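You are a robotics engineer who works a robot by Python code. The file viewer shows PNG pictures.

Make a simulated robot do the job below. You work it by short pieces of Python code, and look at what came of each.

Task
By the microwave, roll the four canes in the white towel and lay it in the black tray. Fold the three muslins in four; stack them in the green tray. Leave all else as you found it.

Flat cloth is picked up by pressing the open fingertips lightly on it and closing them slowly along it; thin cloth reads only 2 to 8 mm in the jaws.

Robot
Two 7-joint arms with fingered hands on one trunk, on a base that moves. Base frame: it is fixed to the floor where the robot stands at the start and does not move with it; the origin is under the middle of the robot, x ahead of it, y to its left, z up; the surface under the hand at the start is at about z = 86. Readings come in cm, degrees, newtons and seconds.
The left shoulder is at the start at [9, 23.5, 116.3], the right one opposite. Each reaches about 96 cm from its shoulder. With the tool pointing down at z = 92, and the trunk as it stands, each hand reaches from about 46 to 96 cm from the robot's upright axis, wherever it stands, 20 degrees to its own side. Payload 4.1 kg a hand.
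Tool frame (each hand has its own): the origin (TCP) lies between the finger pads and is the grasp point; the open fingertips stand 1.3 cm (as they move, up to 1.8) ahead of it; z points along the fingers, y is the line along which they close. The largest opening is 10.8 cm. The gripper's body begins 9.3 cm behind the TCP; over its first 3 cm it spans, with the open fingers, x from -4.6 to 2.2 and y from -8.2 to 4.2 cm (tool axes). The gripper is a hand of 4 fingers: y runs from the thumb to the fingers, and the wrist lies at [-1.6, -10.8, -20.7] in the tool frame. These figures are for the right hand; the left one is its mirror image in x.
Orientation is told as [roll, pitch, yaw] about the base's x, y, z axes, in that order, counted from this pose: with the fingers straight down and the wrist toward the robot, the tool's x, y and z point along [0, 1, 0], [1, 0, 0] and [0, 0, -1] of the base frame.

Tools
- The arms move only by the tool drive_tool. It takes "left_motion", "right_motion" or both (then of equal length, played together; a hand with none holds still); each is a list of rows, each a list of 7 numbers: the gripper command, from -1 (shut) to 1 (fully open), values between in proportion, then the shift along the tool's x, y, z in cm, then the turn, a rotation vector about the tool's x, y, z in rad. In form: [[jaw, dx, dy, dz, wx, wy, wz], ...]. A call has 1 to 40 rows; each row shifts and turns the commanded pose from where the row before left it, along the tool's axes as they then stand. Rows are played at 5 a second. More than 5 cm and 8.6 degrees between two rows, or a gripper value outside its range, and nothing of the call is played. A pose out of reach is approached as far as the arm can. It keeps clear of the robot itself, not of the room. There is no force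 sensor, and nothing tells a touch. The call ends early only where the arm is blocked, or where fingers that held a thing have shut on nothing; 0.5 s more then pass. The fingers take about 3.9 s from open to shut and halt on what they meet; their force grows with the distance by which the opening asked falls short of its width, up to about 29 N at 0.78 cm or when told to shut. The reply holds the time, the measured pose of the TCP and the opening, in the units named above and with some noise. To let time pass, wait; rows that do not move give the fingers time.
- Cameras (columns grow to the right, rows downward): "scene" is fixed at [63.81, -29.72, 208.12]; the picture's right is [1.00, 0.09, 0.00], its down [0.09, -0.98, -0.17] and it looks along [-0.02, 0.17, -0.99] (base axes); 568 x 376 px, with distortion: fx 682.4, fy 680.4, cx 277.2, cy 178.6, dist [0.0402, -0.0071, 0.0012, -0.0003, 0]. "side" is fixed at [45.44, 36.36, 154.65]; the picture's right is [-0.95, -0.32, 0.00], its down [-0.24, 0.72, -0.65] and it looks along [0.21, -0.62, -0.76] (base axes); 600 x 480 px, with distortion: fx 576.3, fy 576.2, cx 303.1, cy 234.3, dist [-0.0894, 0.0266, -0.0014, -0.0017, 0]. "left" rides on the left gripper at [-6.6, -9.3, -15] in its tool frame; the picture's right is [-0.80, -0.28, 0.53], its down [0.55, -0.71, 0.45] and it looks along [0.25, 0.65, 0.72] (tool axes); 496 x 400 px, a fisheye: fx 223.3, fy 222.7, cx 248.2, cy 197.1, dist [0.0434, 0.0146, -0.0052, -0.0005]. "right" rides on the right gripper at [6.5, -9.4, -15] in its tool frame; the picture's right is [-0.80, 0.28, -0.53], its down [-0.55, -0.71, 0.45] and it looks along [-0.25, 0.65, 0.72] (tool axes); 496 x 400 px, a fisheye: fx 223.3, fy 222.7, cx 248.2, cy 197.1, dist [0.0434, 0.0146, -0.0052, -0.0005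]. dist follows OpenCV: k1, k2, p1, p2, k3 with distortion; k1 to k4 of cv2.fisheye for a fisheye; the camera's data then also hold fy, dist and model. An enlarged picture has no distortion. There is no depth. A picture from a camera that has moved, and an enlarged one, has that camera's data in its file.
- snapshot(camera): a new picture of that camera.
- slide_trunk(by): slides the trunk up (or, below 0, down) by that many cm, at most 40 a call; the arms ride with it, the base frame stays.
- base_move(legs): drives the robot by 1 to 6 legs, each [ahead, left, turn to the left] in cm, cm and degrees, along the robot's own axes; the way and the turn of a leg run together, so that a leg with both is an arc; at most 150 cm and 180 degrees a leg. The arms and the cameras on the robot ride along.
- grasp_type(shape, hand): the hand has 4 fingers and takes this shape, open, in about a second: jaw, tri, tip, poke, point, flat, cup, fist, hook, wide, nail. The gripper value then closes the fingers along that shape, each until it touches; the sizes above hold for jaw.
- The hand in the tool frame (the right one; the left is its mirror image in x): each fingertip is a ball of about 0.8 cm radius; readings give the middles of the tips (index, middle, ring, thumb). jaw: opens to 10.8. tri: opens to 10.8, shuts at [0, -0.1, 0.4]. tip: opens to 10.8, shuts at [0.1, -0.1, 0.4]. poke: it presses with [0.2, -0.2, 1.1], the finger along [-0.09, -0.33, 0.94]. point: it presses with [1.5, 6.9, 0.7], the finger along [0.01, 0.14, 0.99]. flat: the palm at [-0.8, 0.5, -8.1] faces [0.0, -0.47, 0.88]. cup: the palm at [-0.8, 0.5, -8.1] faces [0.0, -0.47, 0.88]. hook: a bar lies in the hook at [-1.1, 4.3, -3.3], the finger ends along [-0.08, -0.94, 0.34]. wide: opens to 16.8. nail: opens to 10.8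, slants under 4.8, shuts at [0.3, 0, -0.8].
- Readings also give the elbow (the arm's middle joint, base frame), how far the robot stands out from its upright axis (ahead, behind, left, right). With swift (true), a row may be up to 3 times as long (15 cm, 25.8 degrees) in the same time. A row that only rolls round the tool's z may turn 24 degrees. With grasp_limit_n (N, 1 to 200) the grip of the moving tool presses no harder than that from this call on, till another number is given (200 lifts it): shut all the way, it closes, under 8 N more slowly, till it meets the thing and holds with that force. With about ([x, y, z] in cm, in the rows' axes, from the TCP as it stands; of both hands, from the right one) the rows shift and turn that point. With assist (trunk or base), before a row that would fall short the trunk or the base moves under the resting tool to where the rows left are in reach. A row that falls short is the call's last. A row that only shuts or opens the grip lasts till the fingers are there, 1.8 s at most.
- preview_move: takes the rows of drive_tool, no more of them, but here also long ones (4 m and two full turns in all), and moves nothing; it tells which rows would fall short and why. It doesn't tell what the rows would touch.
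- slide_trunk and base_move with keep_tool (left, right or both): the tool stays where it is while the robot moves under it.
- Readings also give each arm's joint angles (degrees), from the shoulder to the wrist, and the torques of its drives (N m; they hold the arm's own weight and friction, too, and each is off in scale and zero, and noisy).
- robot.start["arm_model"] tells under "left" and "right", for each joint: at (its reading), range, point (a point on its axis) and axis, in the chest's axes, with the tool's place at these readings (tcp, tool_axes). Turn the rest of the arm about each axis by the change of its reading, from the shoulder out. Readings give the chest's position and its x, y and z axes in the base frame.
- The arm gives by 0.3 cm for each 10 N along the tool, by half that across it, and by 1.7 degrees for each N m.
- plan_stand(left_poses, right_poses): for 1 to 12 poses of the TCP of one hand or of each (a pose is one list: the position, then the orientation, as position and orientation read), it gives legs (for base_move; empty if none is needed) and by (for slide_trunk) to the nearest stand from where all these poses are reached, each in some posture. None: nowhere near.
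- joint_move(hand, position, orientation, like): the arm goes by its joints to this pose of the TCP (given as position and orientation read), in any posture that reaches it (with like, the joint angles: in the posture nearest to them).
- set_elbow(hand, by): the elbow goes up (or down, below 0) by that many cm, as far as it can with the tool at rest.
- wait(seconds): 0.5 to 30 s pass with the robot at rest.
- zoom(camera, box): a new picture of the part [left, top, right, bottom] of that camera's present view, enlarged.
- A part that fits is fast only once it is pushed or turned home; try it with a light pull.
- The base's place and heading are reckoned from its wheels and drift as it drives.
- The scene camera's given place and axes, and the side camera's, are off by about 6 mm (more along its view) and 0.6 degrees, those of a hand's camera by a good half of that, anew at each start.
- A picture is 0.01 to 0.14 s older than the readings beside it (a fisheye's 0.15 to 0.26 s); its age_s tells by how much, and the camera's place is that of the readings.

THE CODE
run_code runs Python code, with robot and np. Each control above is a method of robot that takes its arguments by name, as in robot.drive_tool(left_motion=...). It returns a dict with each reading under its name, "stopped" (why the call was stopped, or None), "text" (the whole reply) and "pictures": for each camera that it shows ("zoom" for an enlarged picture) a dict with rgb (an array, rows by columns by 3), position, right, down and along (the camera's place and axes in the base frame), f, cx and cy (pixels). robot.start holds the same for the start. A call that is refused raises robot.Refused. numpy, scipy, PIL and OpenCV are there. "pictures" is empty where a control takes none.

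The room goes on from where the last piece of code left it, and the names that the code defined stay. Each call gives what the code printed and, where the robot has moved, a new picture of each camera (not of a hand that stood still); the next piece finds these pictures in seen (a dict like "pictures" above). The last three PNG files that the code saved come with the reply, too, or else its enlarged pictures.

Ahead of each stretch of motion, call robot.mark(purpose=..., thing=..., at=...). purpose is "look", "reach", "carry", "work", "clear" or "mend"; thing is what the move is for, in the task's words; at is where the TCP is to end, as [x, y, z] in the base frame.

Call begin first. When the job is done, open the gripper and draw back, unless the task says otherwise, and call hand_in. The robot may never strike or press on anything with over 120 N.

Request:
begin()

```text
The code runs in /workdir/runs/start0.
time: 0.0
left_position: [60.73, 13.41, 102.0]
left_orientation: [0.0, 0.1, 0.0]
left_finger_gap: 10.78
left_shape: jaw
left_fingertips: [[-0.92, 6.09, 0.33], [1.03, 6.17, 0.42], [2.81, 6.2, 0.01], [0.66, -6.04, 0.17]]
left_joint angles: [68.9, 54.1, -54.8, 129.1, 53.8, -96.7, 81.6]
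left_joint torques: [21.35, 5.98, 11.7, 0.5, -1.72, 0.23, -0.01]
left_elbow: [39.7, 46.4, 113.0]
right_position: [53.26, -36.86, 100.25]
right_orientation: [0.0, 0.1, 0.0]
right_finger_gap: 10.8
right_shape: jaw
right_fingertips: [[0.9, 6.08, 0.4], [-1.03, 6.21, 0.41], [-2.83, 6.28, 0.03], [-0.66, -6.18, 0.15]]
right_joint angles: [23.7, 60.7, -1.4, 137.4, 56.0, -101.7, 47.2]
right_joint torques: [11.78, 12.25, 7.93, 1.69, -1.16, 0.45, 0.13]
right_elbow: [22.0, -56.2, 99.8]
trunk travel left (down, up): [-65.6, 28.4]
robot x, y, heading: [-0.04, 0.15, -0.2]
stands out: [69.0, 29.0, 54.0, 65.0]
chest position: [0.43, -0.08, 114.9]
chest axes: [[1.0, 0.0002, -0.0037], [-0.0002, 1.0, 0.0008], [0.0037, -0.0008, 1.0]]
at 0 s; pictures: scene, right, left, side
```

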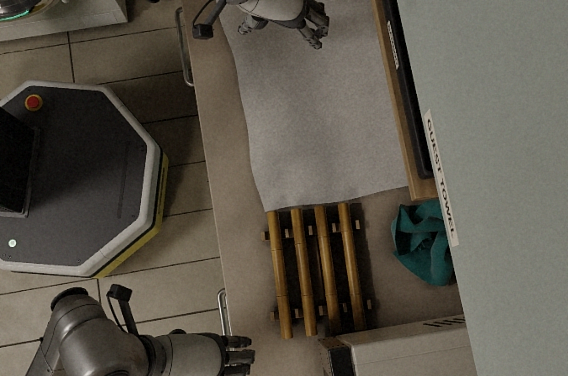

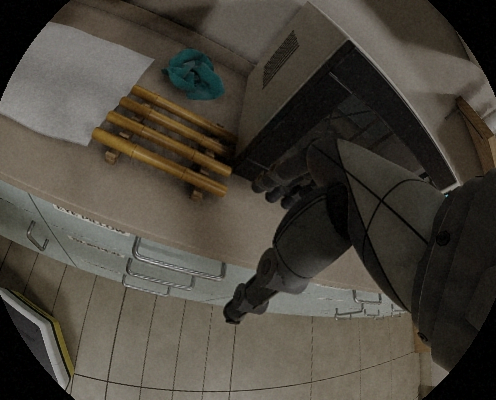

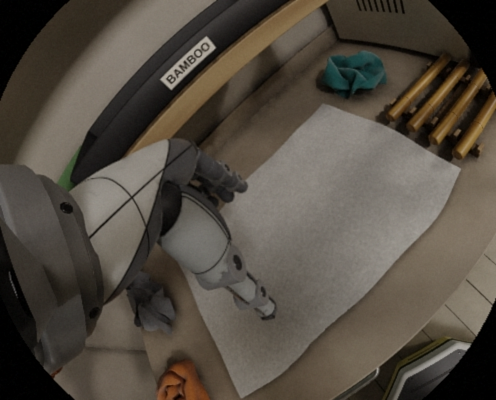

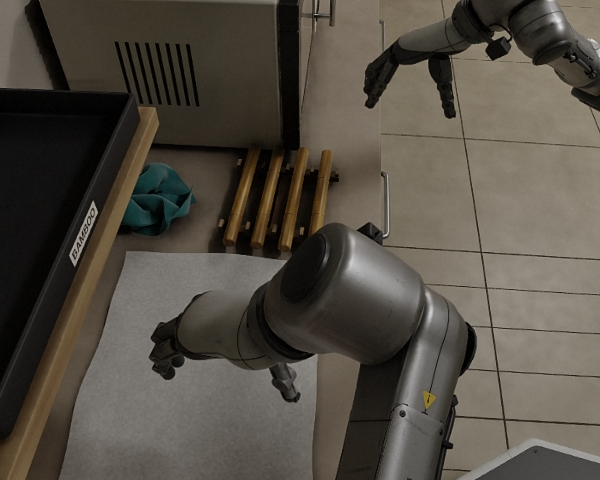

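```python
import numpy as np, cv2
from PIL import Image
print(robot.start.keys())
for k,v in robot.start['pictures'].items():
    print(k, {a:(b if a!='rgb' else b.shape) for a,b in v.items()})
print(robot.start['arm_model'])
def save(img,name,scale=2,gain=1.0,gamma=1.0):
    im=np.clip(((img.astype(float)/255*gain)**gamma)*255,0,255).astype(np.uint8)
    im=cv2.resize(im,None,fx=scale,fy=scale,interpolation=cv2.INTER_CUBIC)
    Image.fromarray(im).save(name)
P=robot.start['pictures']
save(P['scene']['rgb'],'scene.png',2.5,1.3,0.8)
save(P['left']['rgb'],'left.png',2.5,1.3,0.8)
save(P['side']['rgb'],'side.png',2,1.3,0.8)
```

```text
dict_keys(['stopped', 'text', 'time', 'left_position', 'left_orientation', 'left_finger_gap', 'left_shape', 'left_fingertips', 'left_joint angles', 'left_joint torques', 'left_elbow', 'right_position', 'right_orientation', 'right_finger_gap', 'right_shape', 'right_fingertips', 'right_joint angles', 'right_joint torques', 'right_elbow', 'trunk travel left (down, up)', 'robot x, y, heading', 'stands out', 'chest position', 'chest axes', 'pictures', 'arm_model'])
scene {'position': array([ 63.81, -29.72, 208.12]), 'right': array([0.9959, 0.09  , 0.    ]), 'down': array([ 0.0887, -0.9811, -0.172 ]), 'along': array([-0.0155,  0.1713, -0.9851]), 'f': 682.4, 'cx': 277.2, 'cy': 178.6, 'fy': 680.4, 'dist': array([ 0.0402, -0.0071,  0.0012, -0.0003,  0.    ]), 'model': 'radial', 'age_s': 0.049, 'rgb': (376, 568, 3)}
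right {'position': array([ 43.89, -30.35, 115.28]), 'right': array([ 0.284 , -0.7981,  0.5315]), 'down': array([-0.7071, -0.5487, -0.446 ]), 'along': array([ 0.6476, -0.2492, -0.7202]), 'f': 223.3, 'cx': 248.2, 'cy': 197.1, 'fy': 222.7, 'dist': array([ 0.0434,  0.0146, -0.0052, -0.0005]), 'model': 'fisheye', 'age_s': 0.171, 'rgb': (400, 496, 3)}
left {'position': array([ 51.39,   6.89, 116.93]), 'right': array([-0.284 , -0.7981, -0.5315]), 'down': array([-0.7072,  0.5487, -0.4459]), 'along': array([ 0.6476,  0.2492, -0.7201]), 'f': 223.3, 'cx': 248.2, 'cy': 197.1, 'fy': 222.7, 'dist': array([ 0.0434,  0.0146, -0.0052, -0.0005]), 'model': 'fisheye', 'age_s': 0.231, 'rgb': (400, 496, 3)}
side {'position': array([ 45.44,  36.36, 154.65]), 'right': array([-0.9465, -0.3227,  0.    ]), 'down': array([-0.2444,  0.7169, -0.6529]), 'along': array([ 0.2107, -0.618 , -0.7574]), 'f': 576.3, 'cx': 303.1, 'cy': 234.3, 'fy': 576.2, 'dist': array([-0.0894,  0.0266, -0.0014, -0.0017,  0.    ]), 'model': 'radial', 'age_s': 0.02, 'rgb': (480, 600, 3)}
{'left': {'at': [68.92, 54.09, -54.77, 129.1, 53.85, -96.66, 81.64], 'range': [[-66.0, 170.0], [-23.0, 147.0], [-147.0, 147.0], [2.0, 144.0], [-164.0, 164.0], [-115.0, 115.0], [-172.0, 172.0]], 'point': [[6.58, 16.65, 0.04], [8.6, 23.6, 1.37], [17.17, 31.17, 0.28], [39.28, 46.51, -1.77], [42.9, 36.29, 0.21], [49.04, 15.19, 8.18], [52.37, 15.19, 3.81]], 'axis': [[0.0011, -0.9556, -0.2948], [0.3564, -0.2751, 0.8929], [-0.7465, -0.6586, 0.095], [0.0331, -0.1794, -0.9832], [-0.045, 0.9825, -0.1807], [-0.7867, -0.1464, -0.5998], [-0.6064, 0.0005, 0.7952]], 'slides': [False, False, False, False, False, False, False], 'tcp': [59.98, 13.55, -12.45], 'tool_axes': [[-0.0005, 1.0, -0.001], [1.0, 0.0005, 0.0057], [0.0057, -0.001, -1.0]]}, 'right': {'at':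 [23.71, 60.72, -1.41, 137.44, 56.01, -101.71, 47.18], 'range': [[-66.0, 170.0], [-23.0, 147.0], [-147.0, 147.0], [2.0, 144.0], [-164.0, 164.0], [-115.0, 115.0], [-172.0, 172.0]], 'point': [[6.58, -16.48, 0.07], [7.45, -23.78, 0.25], [10.82, -33.6, -4.67], [21.58, -56.09, -15.01], [28.64, -50.01, -9.11], [41.57, -38.32, 6.46], [44.9, -38.32, 2.09]], 'axis': [[-0.0011, -0.9551, 0.2962], [-0.9141, -0.1191, -0.3875], [0.2932, -0.8545, -0.4289], [-0.2575, -0.5026, 0.8253], [0.4068, 0.7184, 0.5643], [0.5828, -0.6798, 0.4453], [0.6062, -0.0012, -0.7953]], 'slides': [False, False, False, False, False, False, False], 'tcp': [52.51, -36.72, -14.18], 'tool_axes': [[0.0007, 1.0, -0.0009], [1.0, -0.0007, 0.0056], [0.0056, -0.0009, -1.0]]}}
at 0 s; pictures: scene.png, left.png, side.png
```

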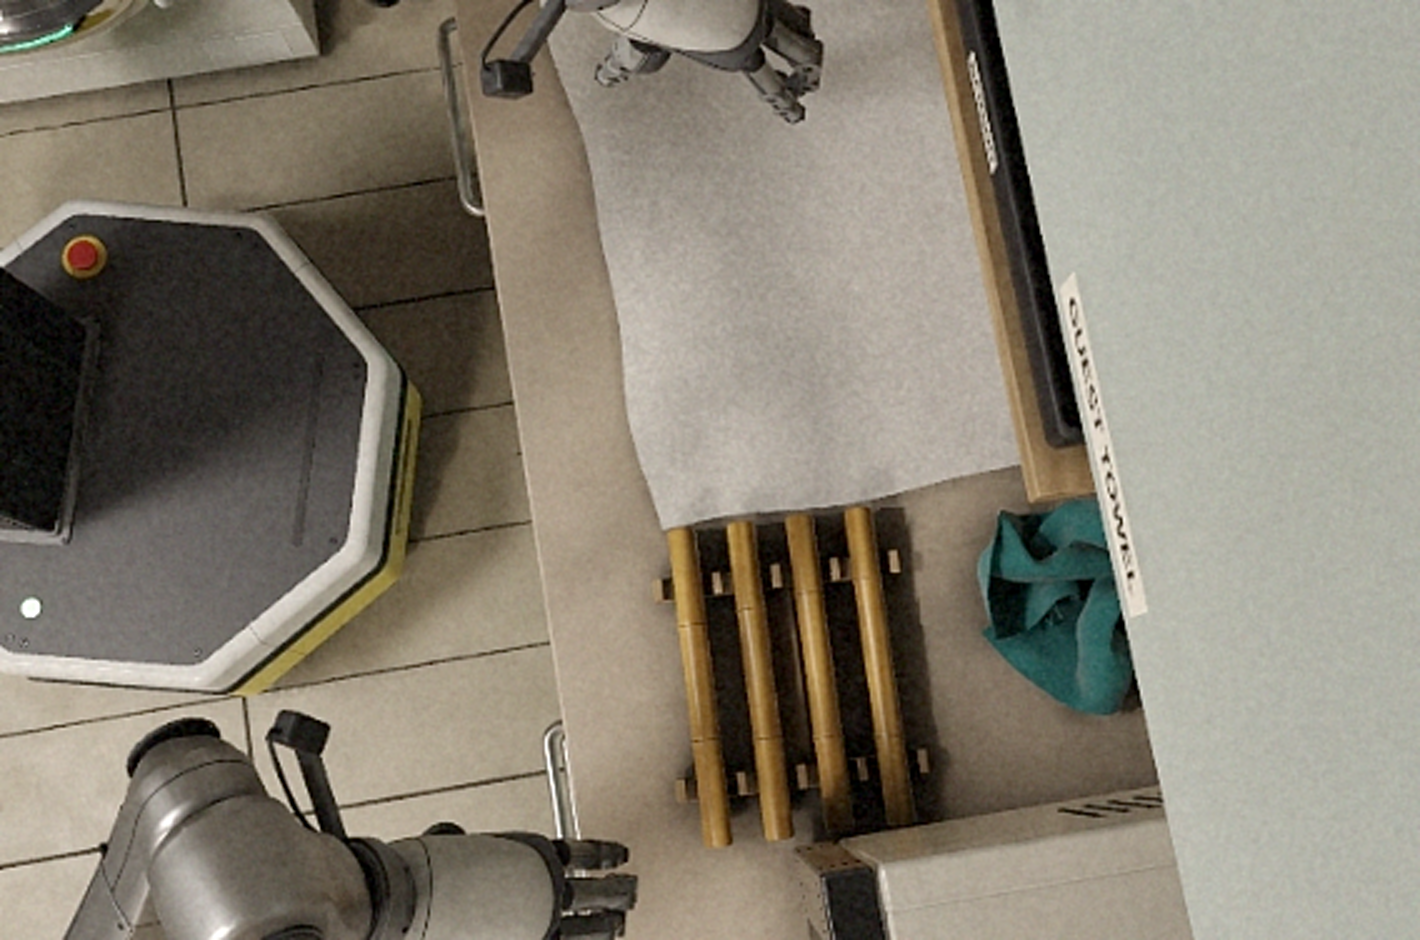

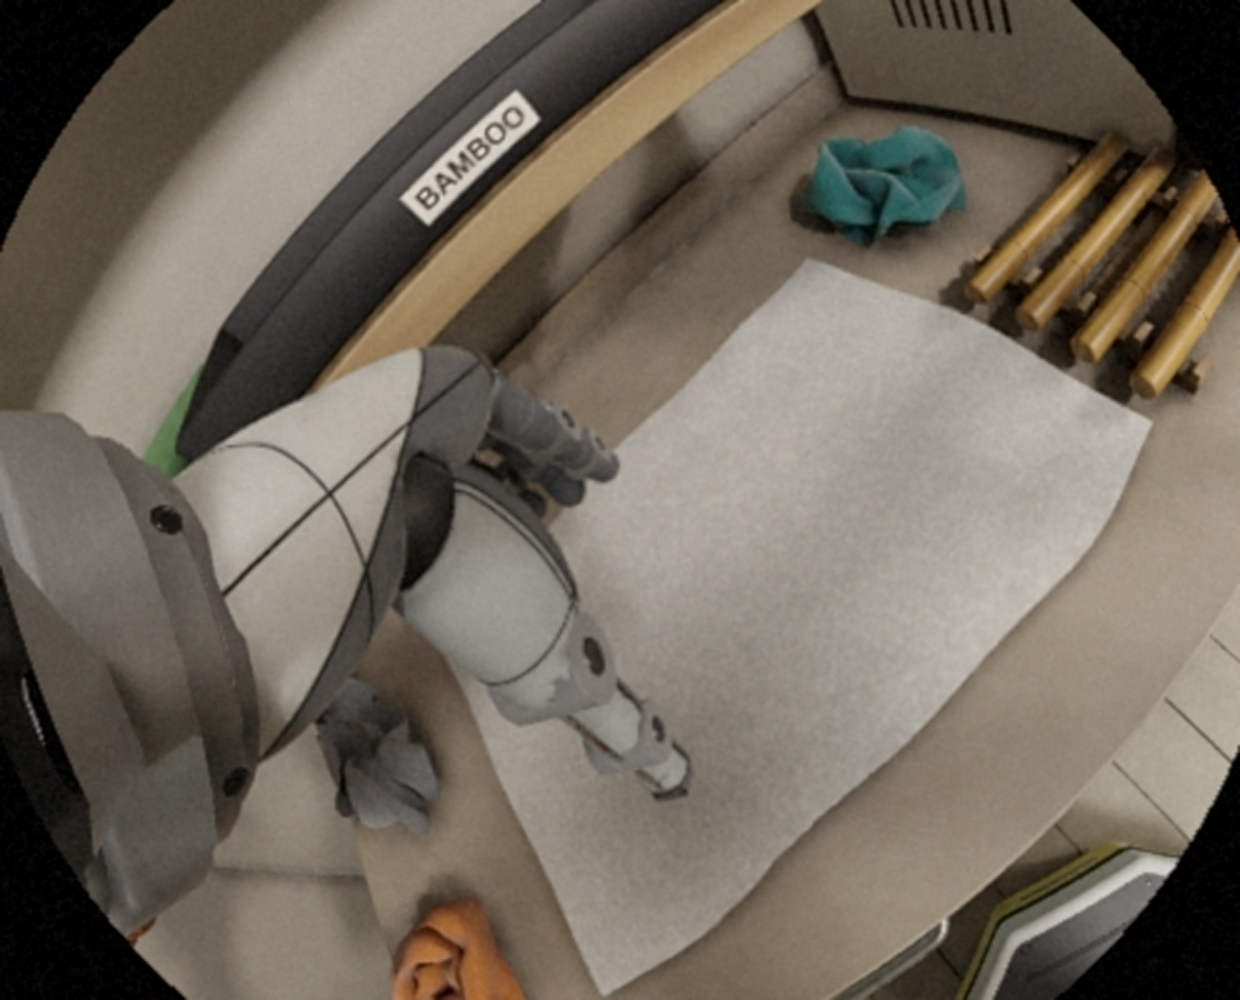

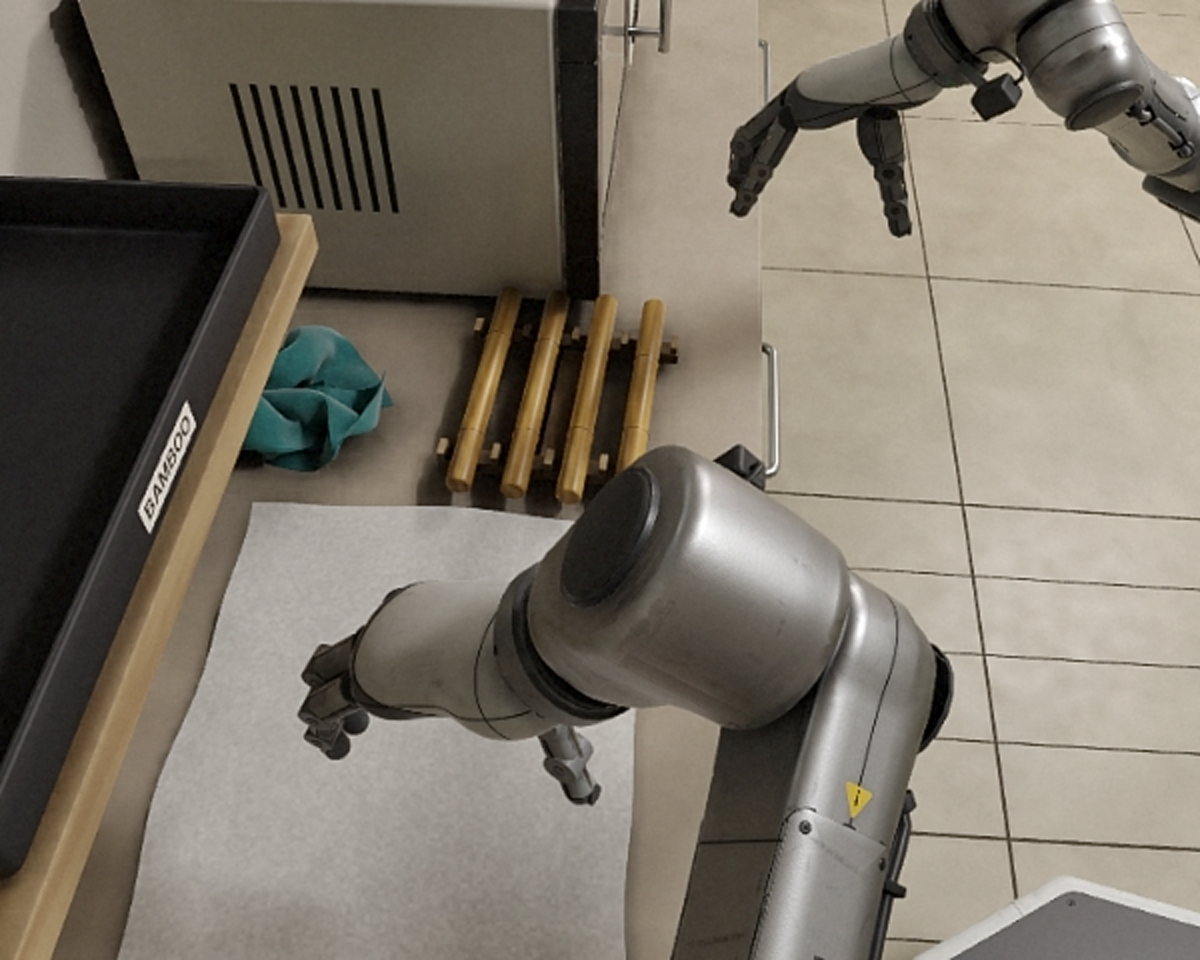

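```python
from scipy.spatial.transform import Rotation as Rot
def ray(p,uv):
    uv=np.atleast_2d(np.array(uv,float))
    K=np.array([[p['f'],0,p['cx']],[0,p.get('fy',p['f']),p['cy']],[0,0,1]])
    m=p.get('model',None)
    if m=='fisheye':
        xd=(uv[:,0]-p['cx'])/p['f']; yd=(uv[:,1]-p['cy'])/p['fy']
        td=np.hypot(xd,yd); t=td.copy(); k=p['dist']
        for _ in range(20):
            t2=t*t; f=t*(1+k[0]*t2+k[1]*t2**2+k[2]*t2**3+k[3]*t2**4)-td
            df=1+3*k[0]*t2+5*k[1]*t2**2+7*k[2]*t2**3+9*k[3]*t2**4
            t-=f/df
        s=np.sin(t)/np.maximum(td,1e-9)
        d=np.c_[xd*s,yd*s,np.cos(t)]
    elif m=='radial':
        n=cv2.undistortPoints(uv.reshape(-1,1,2),K,np.array(p['dist'])).reshape(-1,2)
        d=np.c_[n,np.ones(len(n))]
    else:
        d=np.c_[(uv[:,0]-p['cx'])/p['f'],(uv[:,1]-p['cy'])/p.get('fy',p['f']),np.ones(len(uv))]
    R=np.array([p['right'],p['down'],p['along']])
    d=d@R
    return d/np.linalg.norm(d,axis=1,keepdims=True)
def onz(p,uv,z):
    d=ray(p,uv); o=np.array(p['position'])
    return o+d*((z-o[2])/d[:,2])[:,None]
def proj(p,X):
    X=np.atleast_2d(np.array(X,float))
    R=np.array([p['right'],p['down'],p['along']])
    c=(X-np.array(p['position']))@R.T
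    m=p.get('model',None)
    if m=='fisheye':
        r=np.hypot(c[:,0],c[:,1]); t=np.arctan2(r,c[:,2]); k=p['dist']; t2=t*t
        td=t*(1+k[0]*t2+k[1]*t2**2+k[2]*t2**3+k[3]*t2**4)
        s=td/np.maximum(r,1e-9)
        return np.c_[p['cx']+p['f']*c[:,0]*s,p['cy']+p['fy']*c[:,1]*s]
    x=c[:,0]/c[:,2]; y=c[:,1]/c[:,2]
    if m=='radial':
        k=p['dist']; r2=x*x+y*y; g=1+k[0]*r2+k[1]*r2**2+k[4]*r2**3
        x,y=x*g+2*k[2]*x*y+k[3]*(r2+2*x*x), y*g+k[2]*(r2+2*y*y)+2*k[3]*x*y
    out=np.c_[p['cx']+p['f']*x,p['cy']+p.get('fy',p['f'])*y]
    out[c[:,2]<=0]=-1e4
    return out
def tri(*obs):
    A=np.zeros((3,3));b=np.zeros(3);L=[]
    for p,uv in obs:
        d=ray(p,uv)[0];o=np.array(p['position']);M=np.eye(3)-np.outer(d,d);A+=M;b+=M@o;L.append((M,o))
    X=np.linalg.solve(A,b)
    return X.round(2),[round(float(np.linalg.norm(M@(X-o))),2) for M,o in L]
def enh(img,gain=1.3,gamma=0.8):
    return np.clip(((img.astype(float)/255*gain)**gamma)*255,0,255).astype(np.uint8)
def ortho(p,xr,yr,z,s=10,grid=True,gain=1.3,gamma=0.8):
    # top view: up=+x, left=+y
    xs=np.arange(xr[1],xr[0],-1/s); ys=np.arange(yr[1],yr[0],-1/s)
    XX,YY=np.meshgrid(xs,ys,indexing='ij')
    uv=proj(p,np.c_[XX.ravel(),YY.ravel(),np.full(XX.size,z)]).astype(np.float32)
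    im=cv2.remap(enh(p['rgb'],gain,gamma),uv[:,0].reshape(XX.shape),uv[:,1].reshape(XX.shape),cv2.INTER_CUBIC)
    im=np.ascontiguousarray(im)
    if grid:
        ov=im.copy()
        for x in range(int(np.ceil(xr[0]/5))*5,int(xr[1])+1,5):
            r=int(round((xr[1]-x)*s)); cv2.line(ov,(0,r),(im.shape[1],r),(255,255,0) if x%10==0 else (0,255,255),1)
        for y in range(int(np.ceil(yr[0]/5))*5,int(yr[1])+1,5):
            c=int(round((yr[1]-y)*s)); cv2.line(ov,(c,0),(c,im.shape[0]),(255,255,0) if y%10==0 else (0,255,255),1)
        im=cv2.addWeighted(ov,0.3,im,0.7,0)
        for x in range(int(np.ceil(xr[0]/5))*5,int(xr[1])+1,5):
            r=int(round((xr[1]-x)*s)); cv2.putText(im,str(x),(2,r-2),0,0.4,(255,0,0),1)
        for y in range(int(np.ceil(yr[0]/5))*5,int(yr[1])+1,5):
            c=int(round((yr[1]-y)*s)); cv2.putText(im,str(y),(c+2,12),0,0.4,(255,0,0),1)
    return im
def sv(im,name): Image.fromarray(im).save(name)
sv(ortho(P['scene'],(30,110),(-60,30),86,12),'o_scene.png')
sv(ortho(P['left'],(30,110),(-50,80),86,10),'o_left.png')
sv(ortho(P['side'],(30,110),(-60,30),86,12),'o_side.png')
```

```text
at 0 s; pictures: o_scene.png, o_left.png, o_side.png
```

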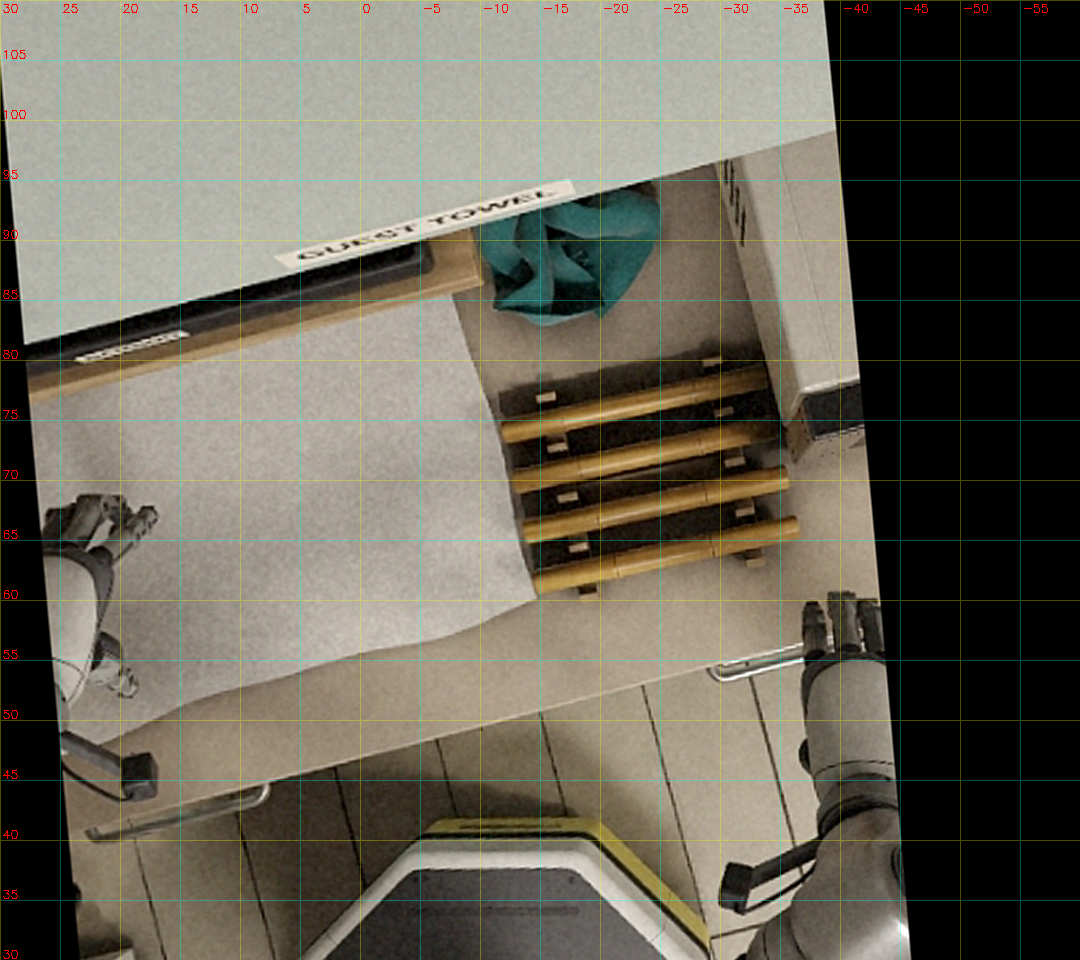

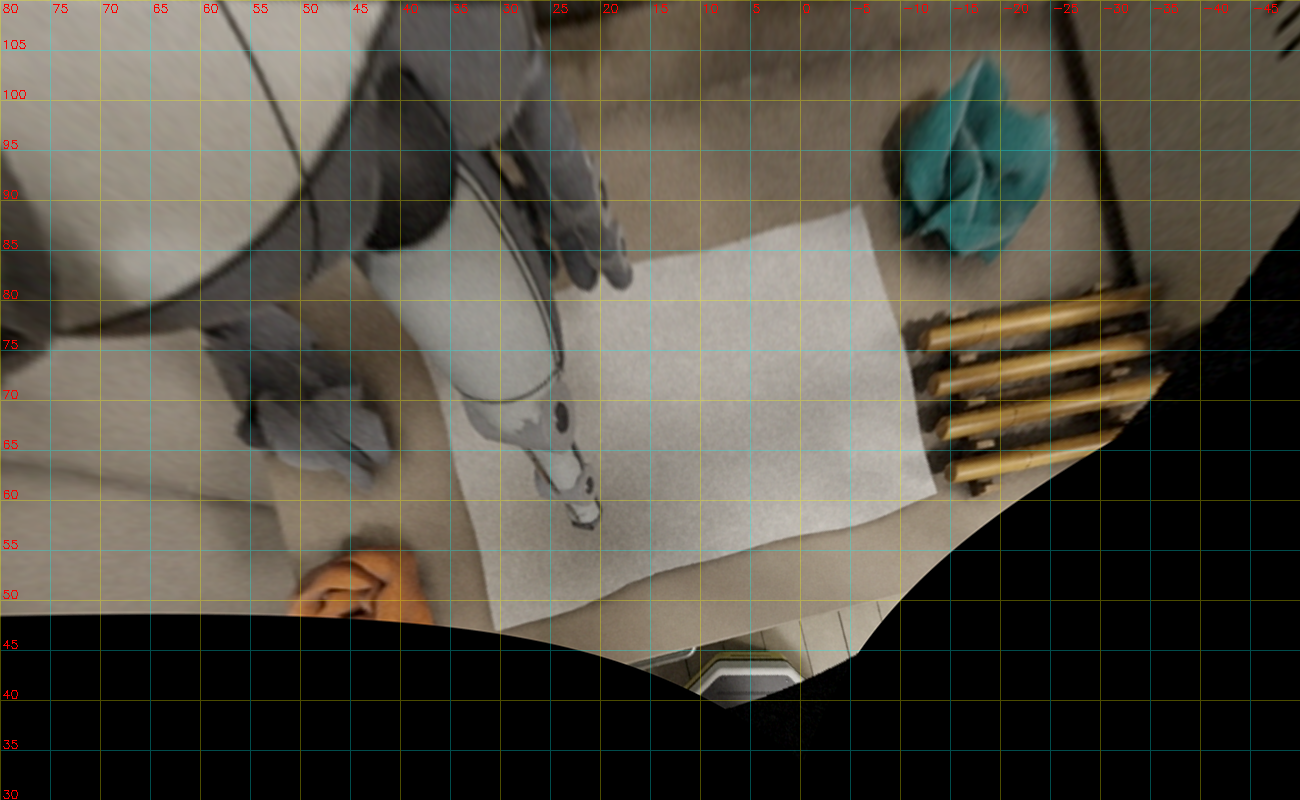

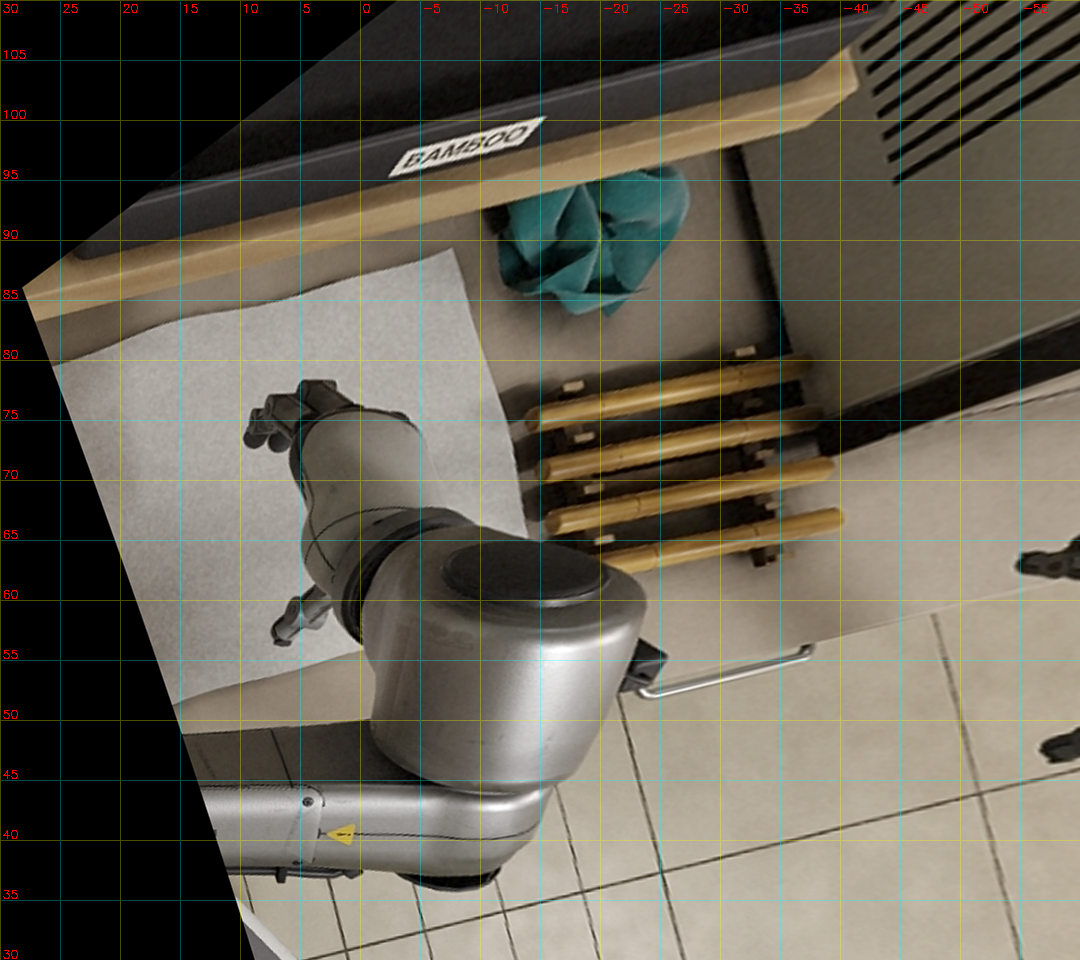

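```python
z1=robot.zoom(camera='left',box=[0,100,200,400])
print(z1['text'])
print({a:(b if a!='rgb' else b.shape) for a,b in z1['pictures']['zoom'].items()})
sv(enh(z1['pictures']['zoom']['rgb']),'z1.png')
z2=robot.zoom(camera='left',box=[20,0,300,220])
sv(enh(z2['pictures']['zoom']['rgb']),'z2.png')
z3=robot.zoom(camera='right',box=[0,0,280,220])
sv(enh(z3['pictures']['zoom']['rgb']),'z3.png')
```

```text
0.52 times; it has an f, cx and cy of its own
{'position': array([ 51.39,   6.89, 116.93]), 'right': array([-0.284 , -0.7981, -0.5315]), 'down': array([-0.7072,  0.5487, -0.4459]), 'along': array([ 0.6476,  0.2492, -0.7201]), 'f': 115.6, 'cx': 247.8, 'cy': 247.8, 'age_s': 0.231, 'rgb': (496, 496, 3)}
at 0 s; pictures: z1.png, z2.png, z3.png
```

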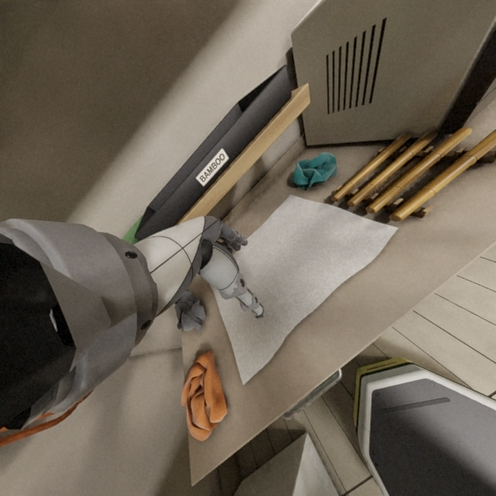

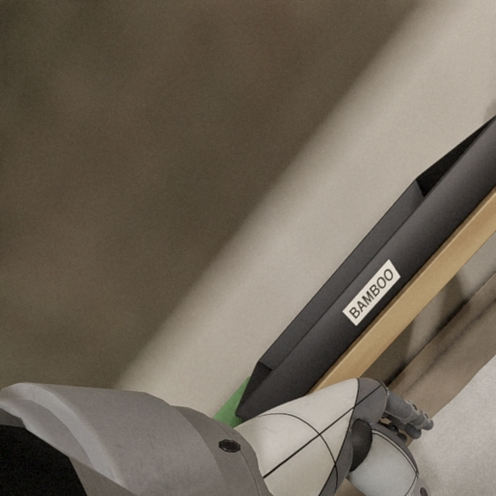

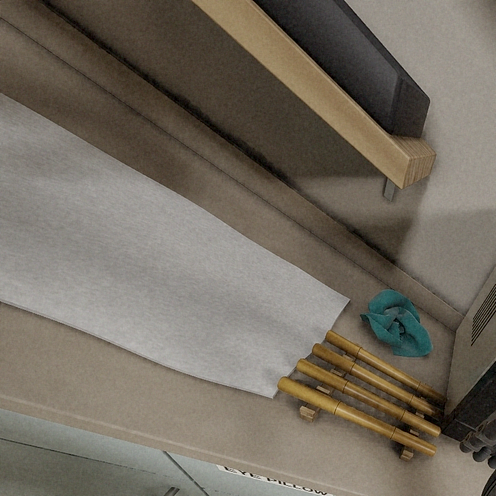

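```python
Z1=z1['pictures']['zoom'];Z2=z2['pictures']['zoom'];Z3=z3['pictures']['zoom']
for Z in (Z2,Z3): print({a:(b if a!='rgb' else b.shape) for a,b in Z.items()})
sv(ortho(Z1,(20,115),(-45,80),86,10),'o1.png')
save(Z1['rgb'],'z1.png',2.4,1.4,0.7)
z4=robot.zoom(camera='right',box=[0,100,200,400])
Z4=z4['pictures']['zoom']
save(Z4['rgb'],'z4.png',2.4,1.4,0.7)
```

```text
{'position': array([ 51.39,   6.89, 116.93]), 'right': array([-0.284 , -0.7981, -0.5315]), 'down': array([-0.7072,  0.5487, -0.4459]), 'along': array([ 0.6476,  0.2492, -0.7201]), 'f': 202.4, 'cx': 433.8, 'cy': 433.8, 'age_s': 0.231, 'rgb': (496, 496, 3)}
{'position': array([ 43.89, -30.35, 115.28]), 'right': array([ 0.284 , -0.7981,  0.5315]), 'down': array([-0.7071, -0.5487, -0.446 ]), 'along': array([ 0.6476, -0.2492, -0.7202]), 'f': 212.8, 'cx': 456.3, 'cy': 456.3, 'age_s': 0.171, 'rgb': (496, 496, 3)}
at 0 s; pictures: o1.png, z1.png, z4.png
```

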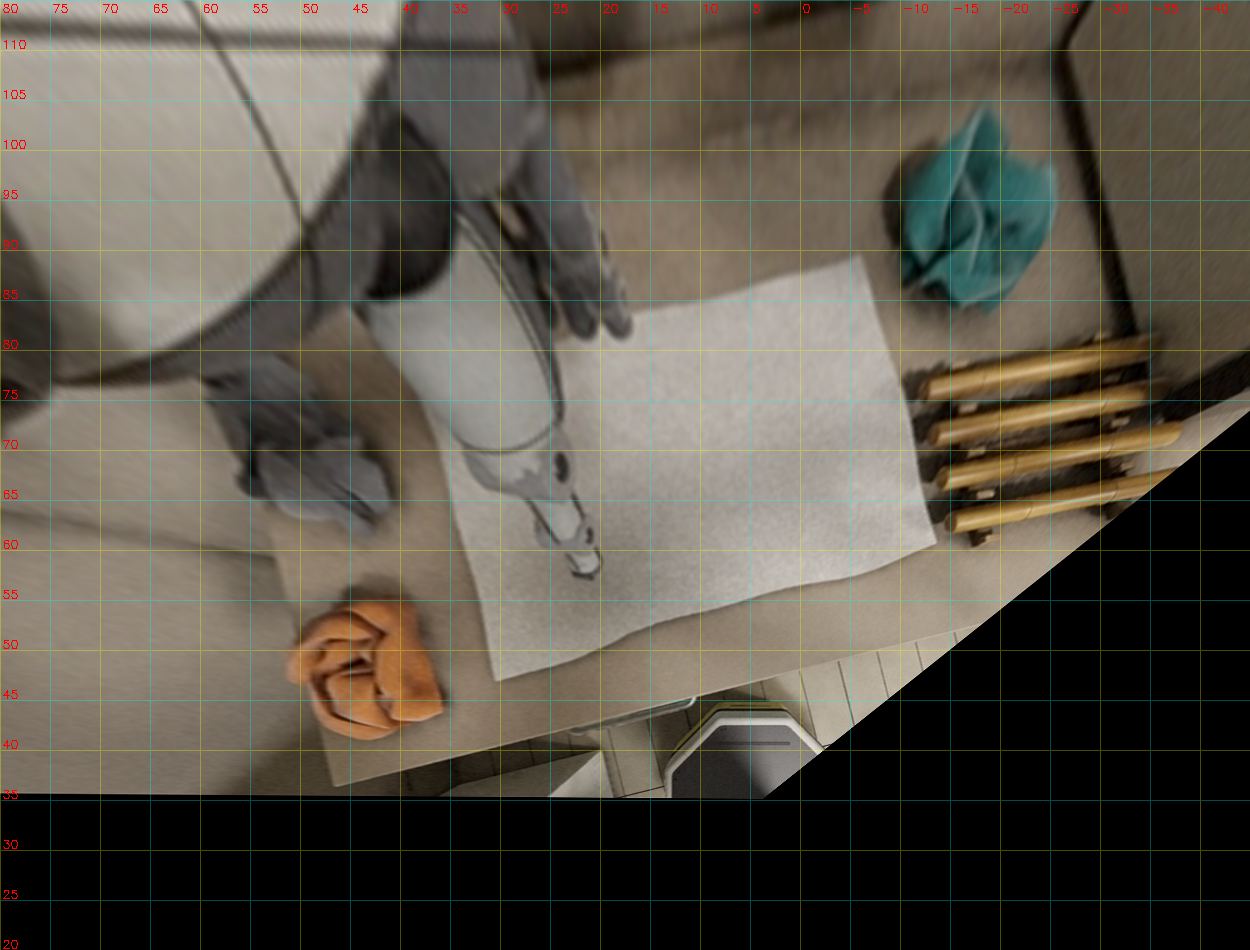

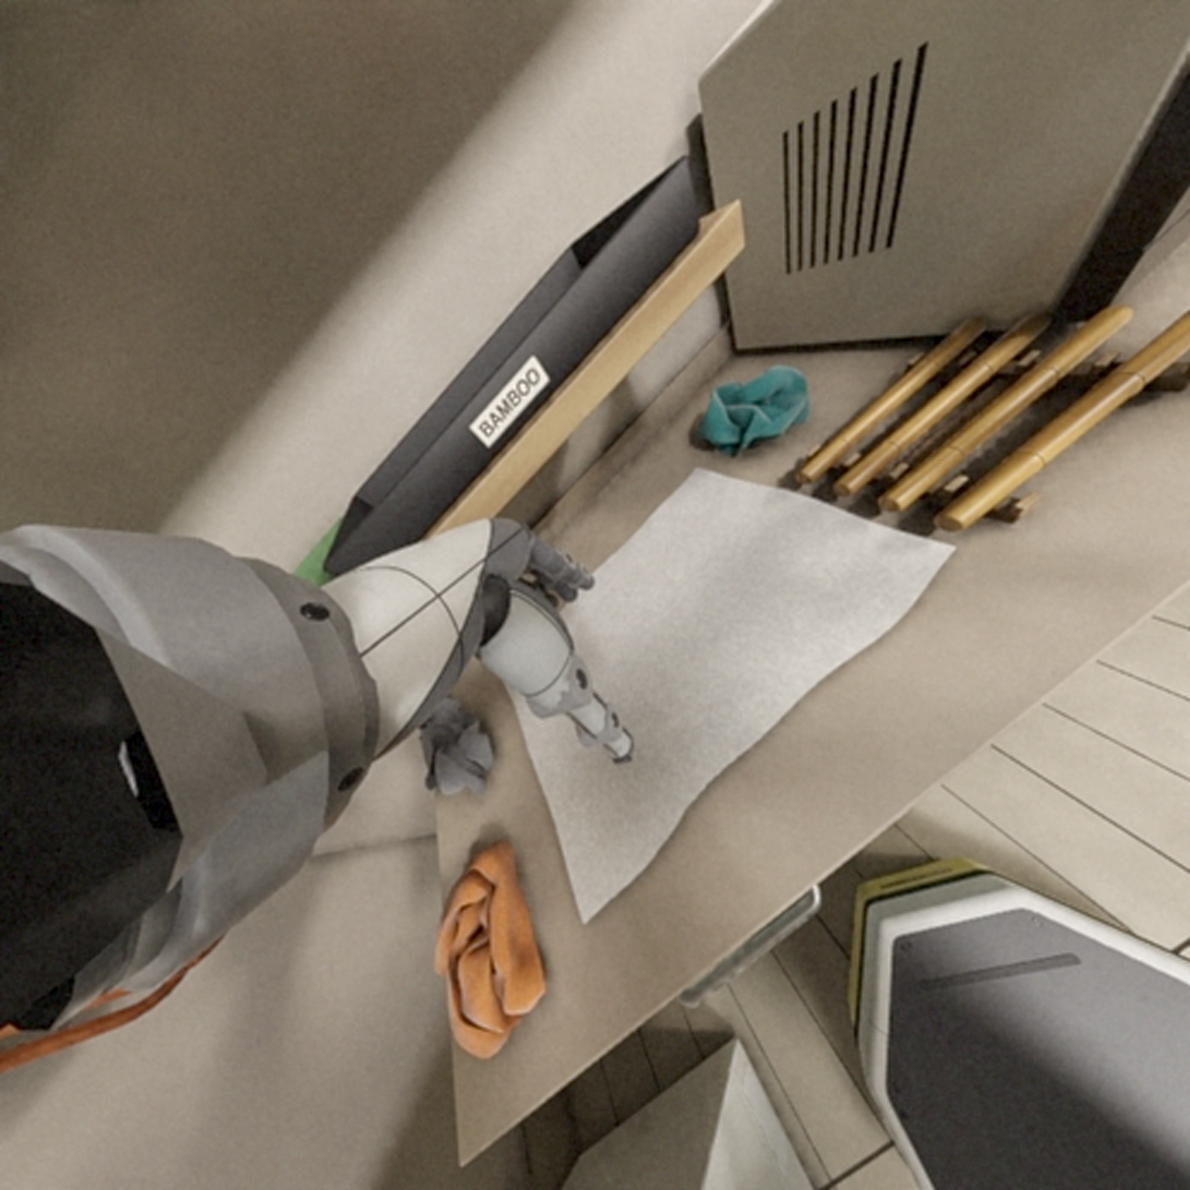

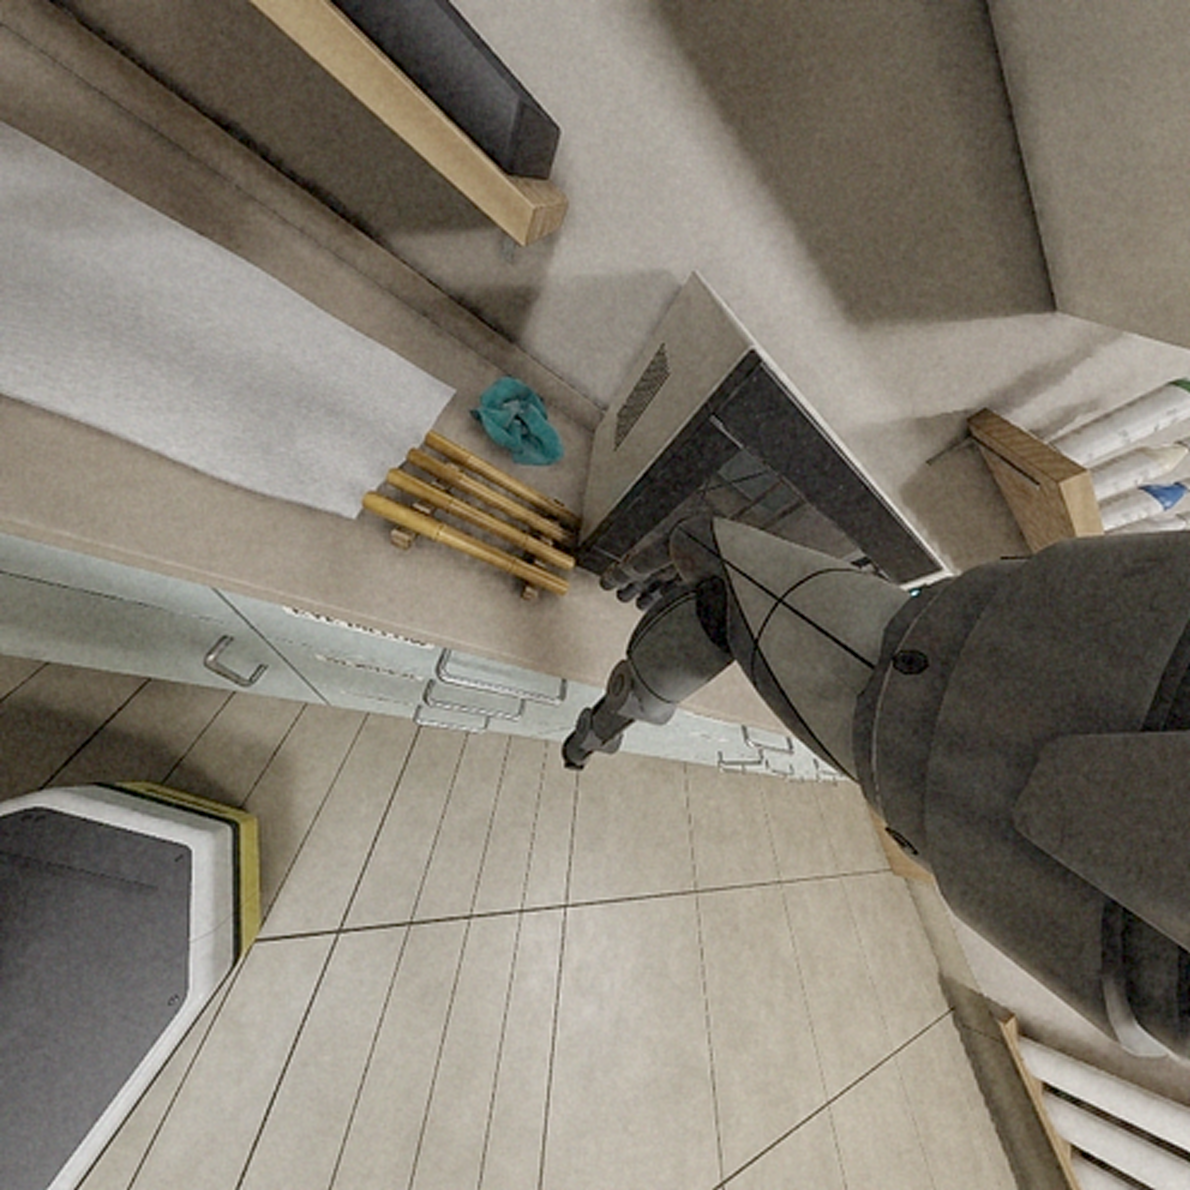

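```python
S,D,Lc,Rc=P['scene'],P['side'],P['left'],P['right']
th=np.radians(13.7)
def C(X):
    X=np.array(X,float); c,s=np.cos(th),np.sin(th)
    return np.stack([c*X[...,0]+s*X[...,1],-s*X[...,0]+c*X[...,1],X[...,2]],-1).round(2)
def B(U):
    U=np.array(U,float); c,s=np.cos(th),np.sin(th)
    return np.stack([c*U[...,0]-s*U[...,1],s*U[...,0]+c*U[...,1],U[...,2]],-1)
def T(name,*o):
    X,e=tri(*o); print(name,X,'ctr',C(X),e); return X
T('shelf corner',(D,(155.5,107.5)),(S,(412,200)),(Z1,(738/2.4,201/2.4)),(Z4,(532/2.4,208/2.4)))
T('tray front right top',(D,(266/2,188/2)),(Z1,(686/2.4,156/2.4)))
T('bamboo label',(D,(167/2,468/2)),(S,(983/2.5,110/2.5)),(Z1,(510/2.4,401/2.4)))
T('towel far right',(D,(252/2,503/2)),(Lc,(808/2.5,260/2.5)),(Z4,(455/2.4,390/2.4)))
T('towel near right',(S,(665/2.5,529/2.5)),(Lc,(1152/2.5,425/2.5)),(Z4,(356/2.4,518/2.4)))
T('cane1 left end',(S,(681/2.5,530/2.5)),(Lc,(1143/2.5,386/2.5)),(Z4,(366/2.4,499/2.4)))
T('cane4 left end',(S,(857/2.5,509/2.5)),(Lc,(974/2.5,293/2.5)),(D,(458/2,484/2)))
T('cane1 right end',(S,(718/2.5,845/2.5)),(D,(653/2,303/2)),(Z4,(567/2.4,587/2.4)))
T('mw top corner',(S,(870/2.5,872/2.5)),(Z4,(755/2.4,348/2.4)))
print(C(onz(S,[(490/2.5,232/2.5),(562/2.5,715/2.5)],86)))
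print(C(onz(D,[(760/2,100/2),(764/2,480/2)],86)))
print(C(onz(Z1,[(462/2.4,1165/2.4),(436/2.4,800/2.4),(900/2.4,818/2.4)],86)))
zz=robot.zoom(camera='scene',box=[240,170,420,350]); ZS=zz['pictures']['zoom']; save(ZS['rgb'],'zs.png',2,1.4,0.7)
zz=robot.zoom(camera='side',box=[190,120,350,280]); ZD=zz['pictures']['zoom']; save(ZD['rgb'],'zd.png',2,1.4,0.7)
print(ZS['rgb'].shape,ZD['rgb'].shape)
```

```text
shelf corner [ 82.36 -13.48 109.82] ctr [ 76.82 -32.6  109.82] [0.61, 0.6, 0.94, 0.21]
tray front right top [ 83.26 -10.55 113.69] ctr [ 78.39 -29.97 113.69] [0.71, 0.71]
bamboo label [ 77.62   8.88 111.89] ctr [ 77.51  -9.76 111.89] [0.38, 0.12, 0.41]
towel far right [88.37 -6.18 86.87] ctr [ 84.39 -26.93  86.87] [0.66, 0.62, 0.12]
towel near right [ 60.59 -14.11  85.55] ctr [ 55.52 -28.06  85.55] [0.55, 0.31, 0.34]
cane1 left end [ 61.88 -14.29  87.66] ctr [ 56.74 -28.54  87.66] [0.63, 0.41, 0.33]
cane4 left end [ 74.03 -12.03  88.21] ctr [ 69.07 -29.22  88.21] [0.3, 0.9, 0.64]
cane1 right end [ 65.99 -36.03  89.08] ctr [ 55.58 -50.63  89.08] [0.28, 0.15, 0.36]
mw top corner [ 73.78 -35.24 114.95] ctr [ 63.33 -51.71 114.95] [0.27, 0.27]
[[ 45.62  -4.63  86.  ]
 [ 46.11 -40.61  86.  ]]
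[[ 45.94 -89.24  86.  ]
 [ 45.66 -34.31  86.  ]]
[[46.31 36.31 86.  ]
 [74.03 36.49 86.  ]
 [46.51 -7.83 86.  ]]
(377, 568, 3) (479, 600, 3)
at 0 s; pictures: zs.png, zd.png
```

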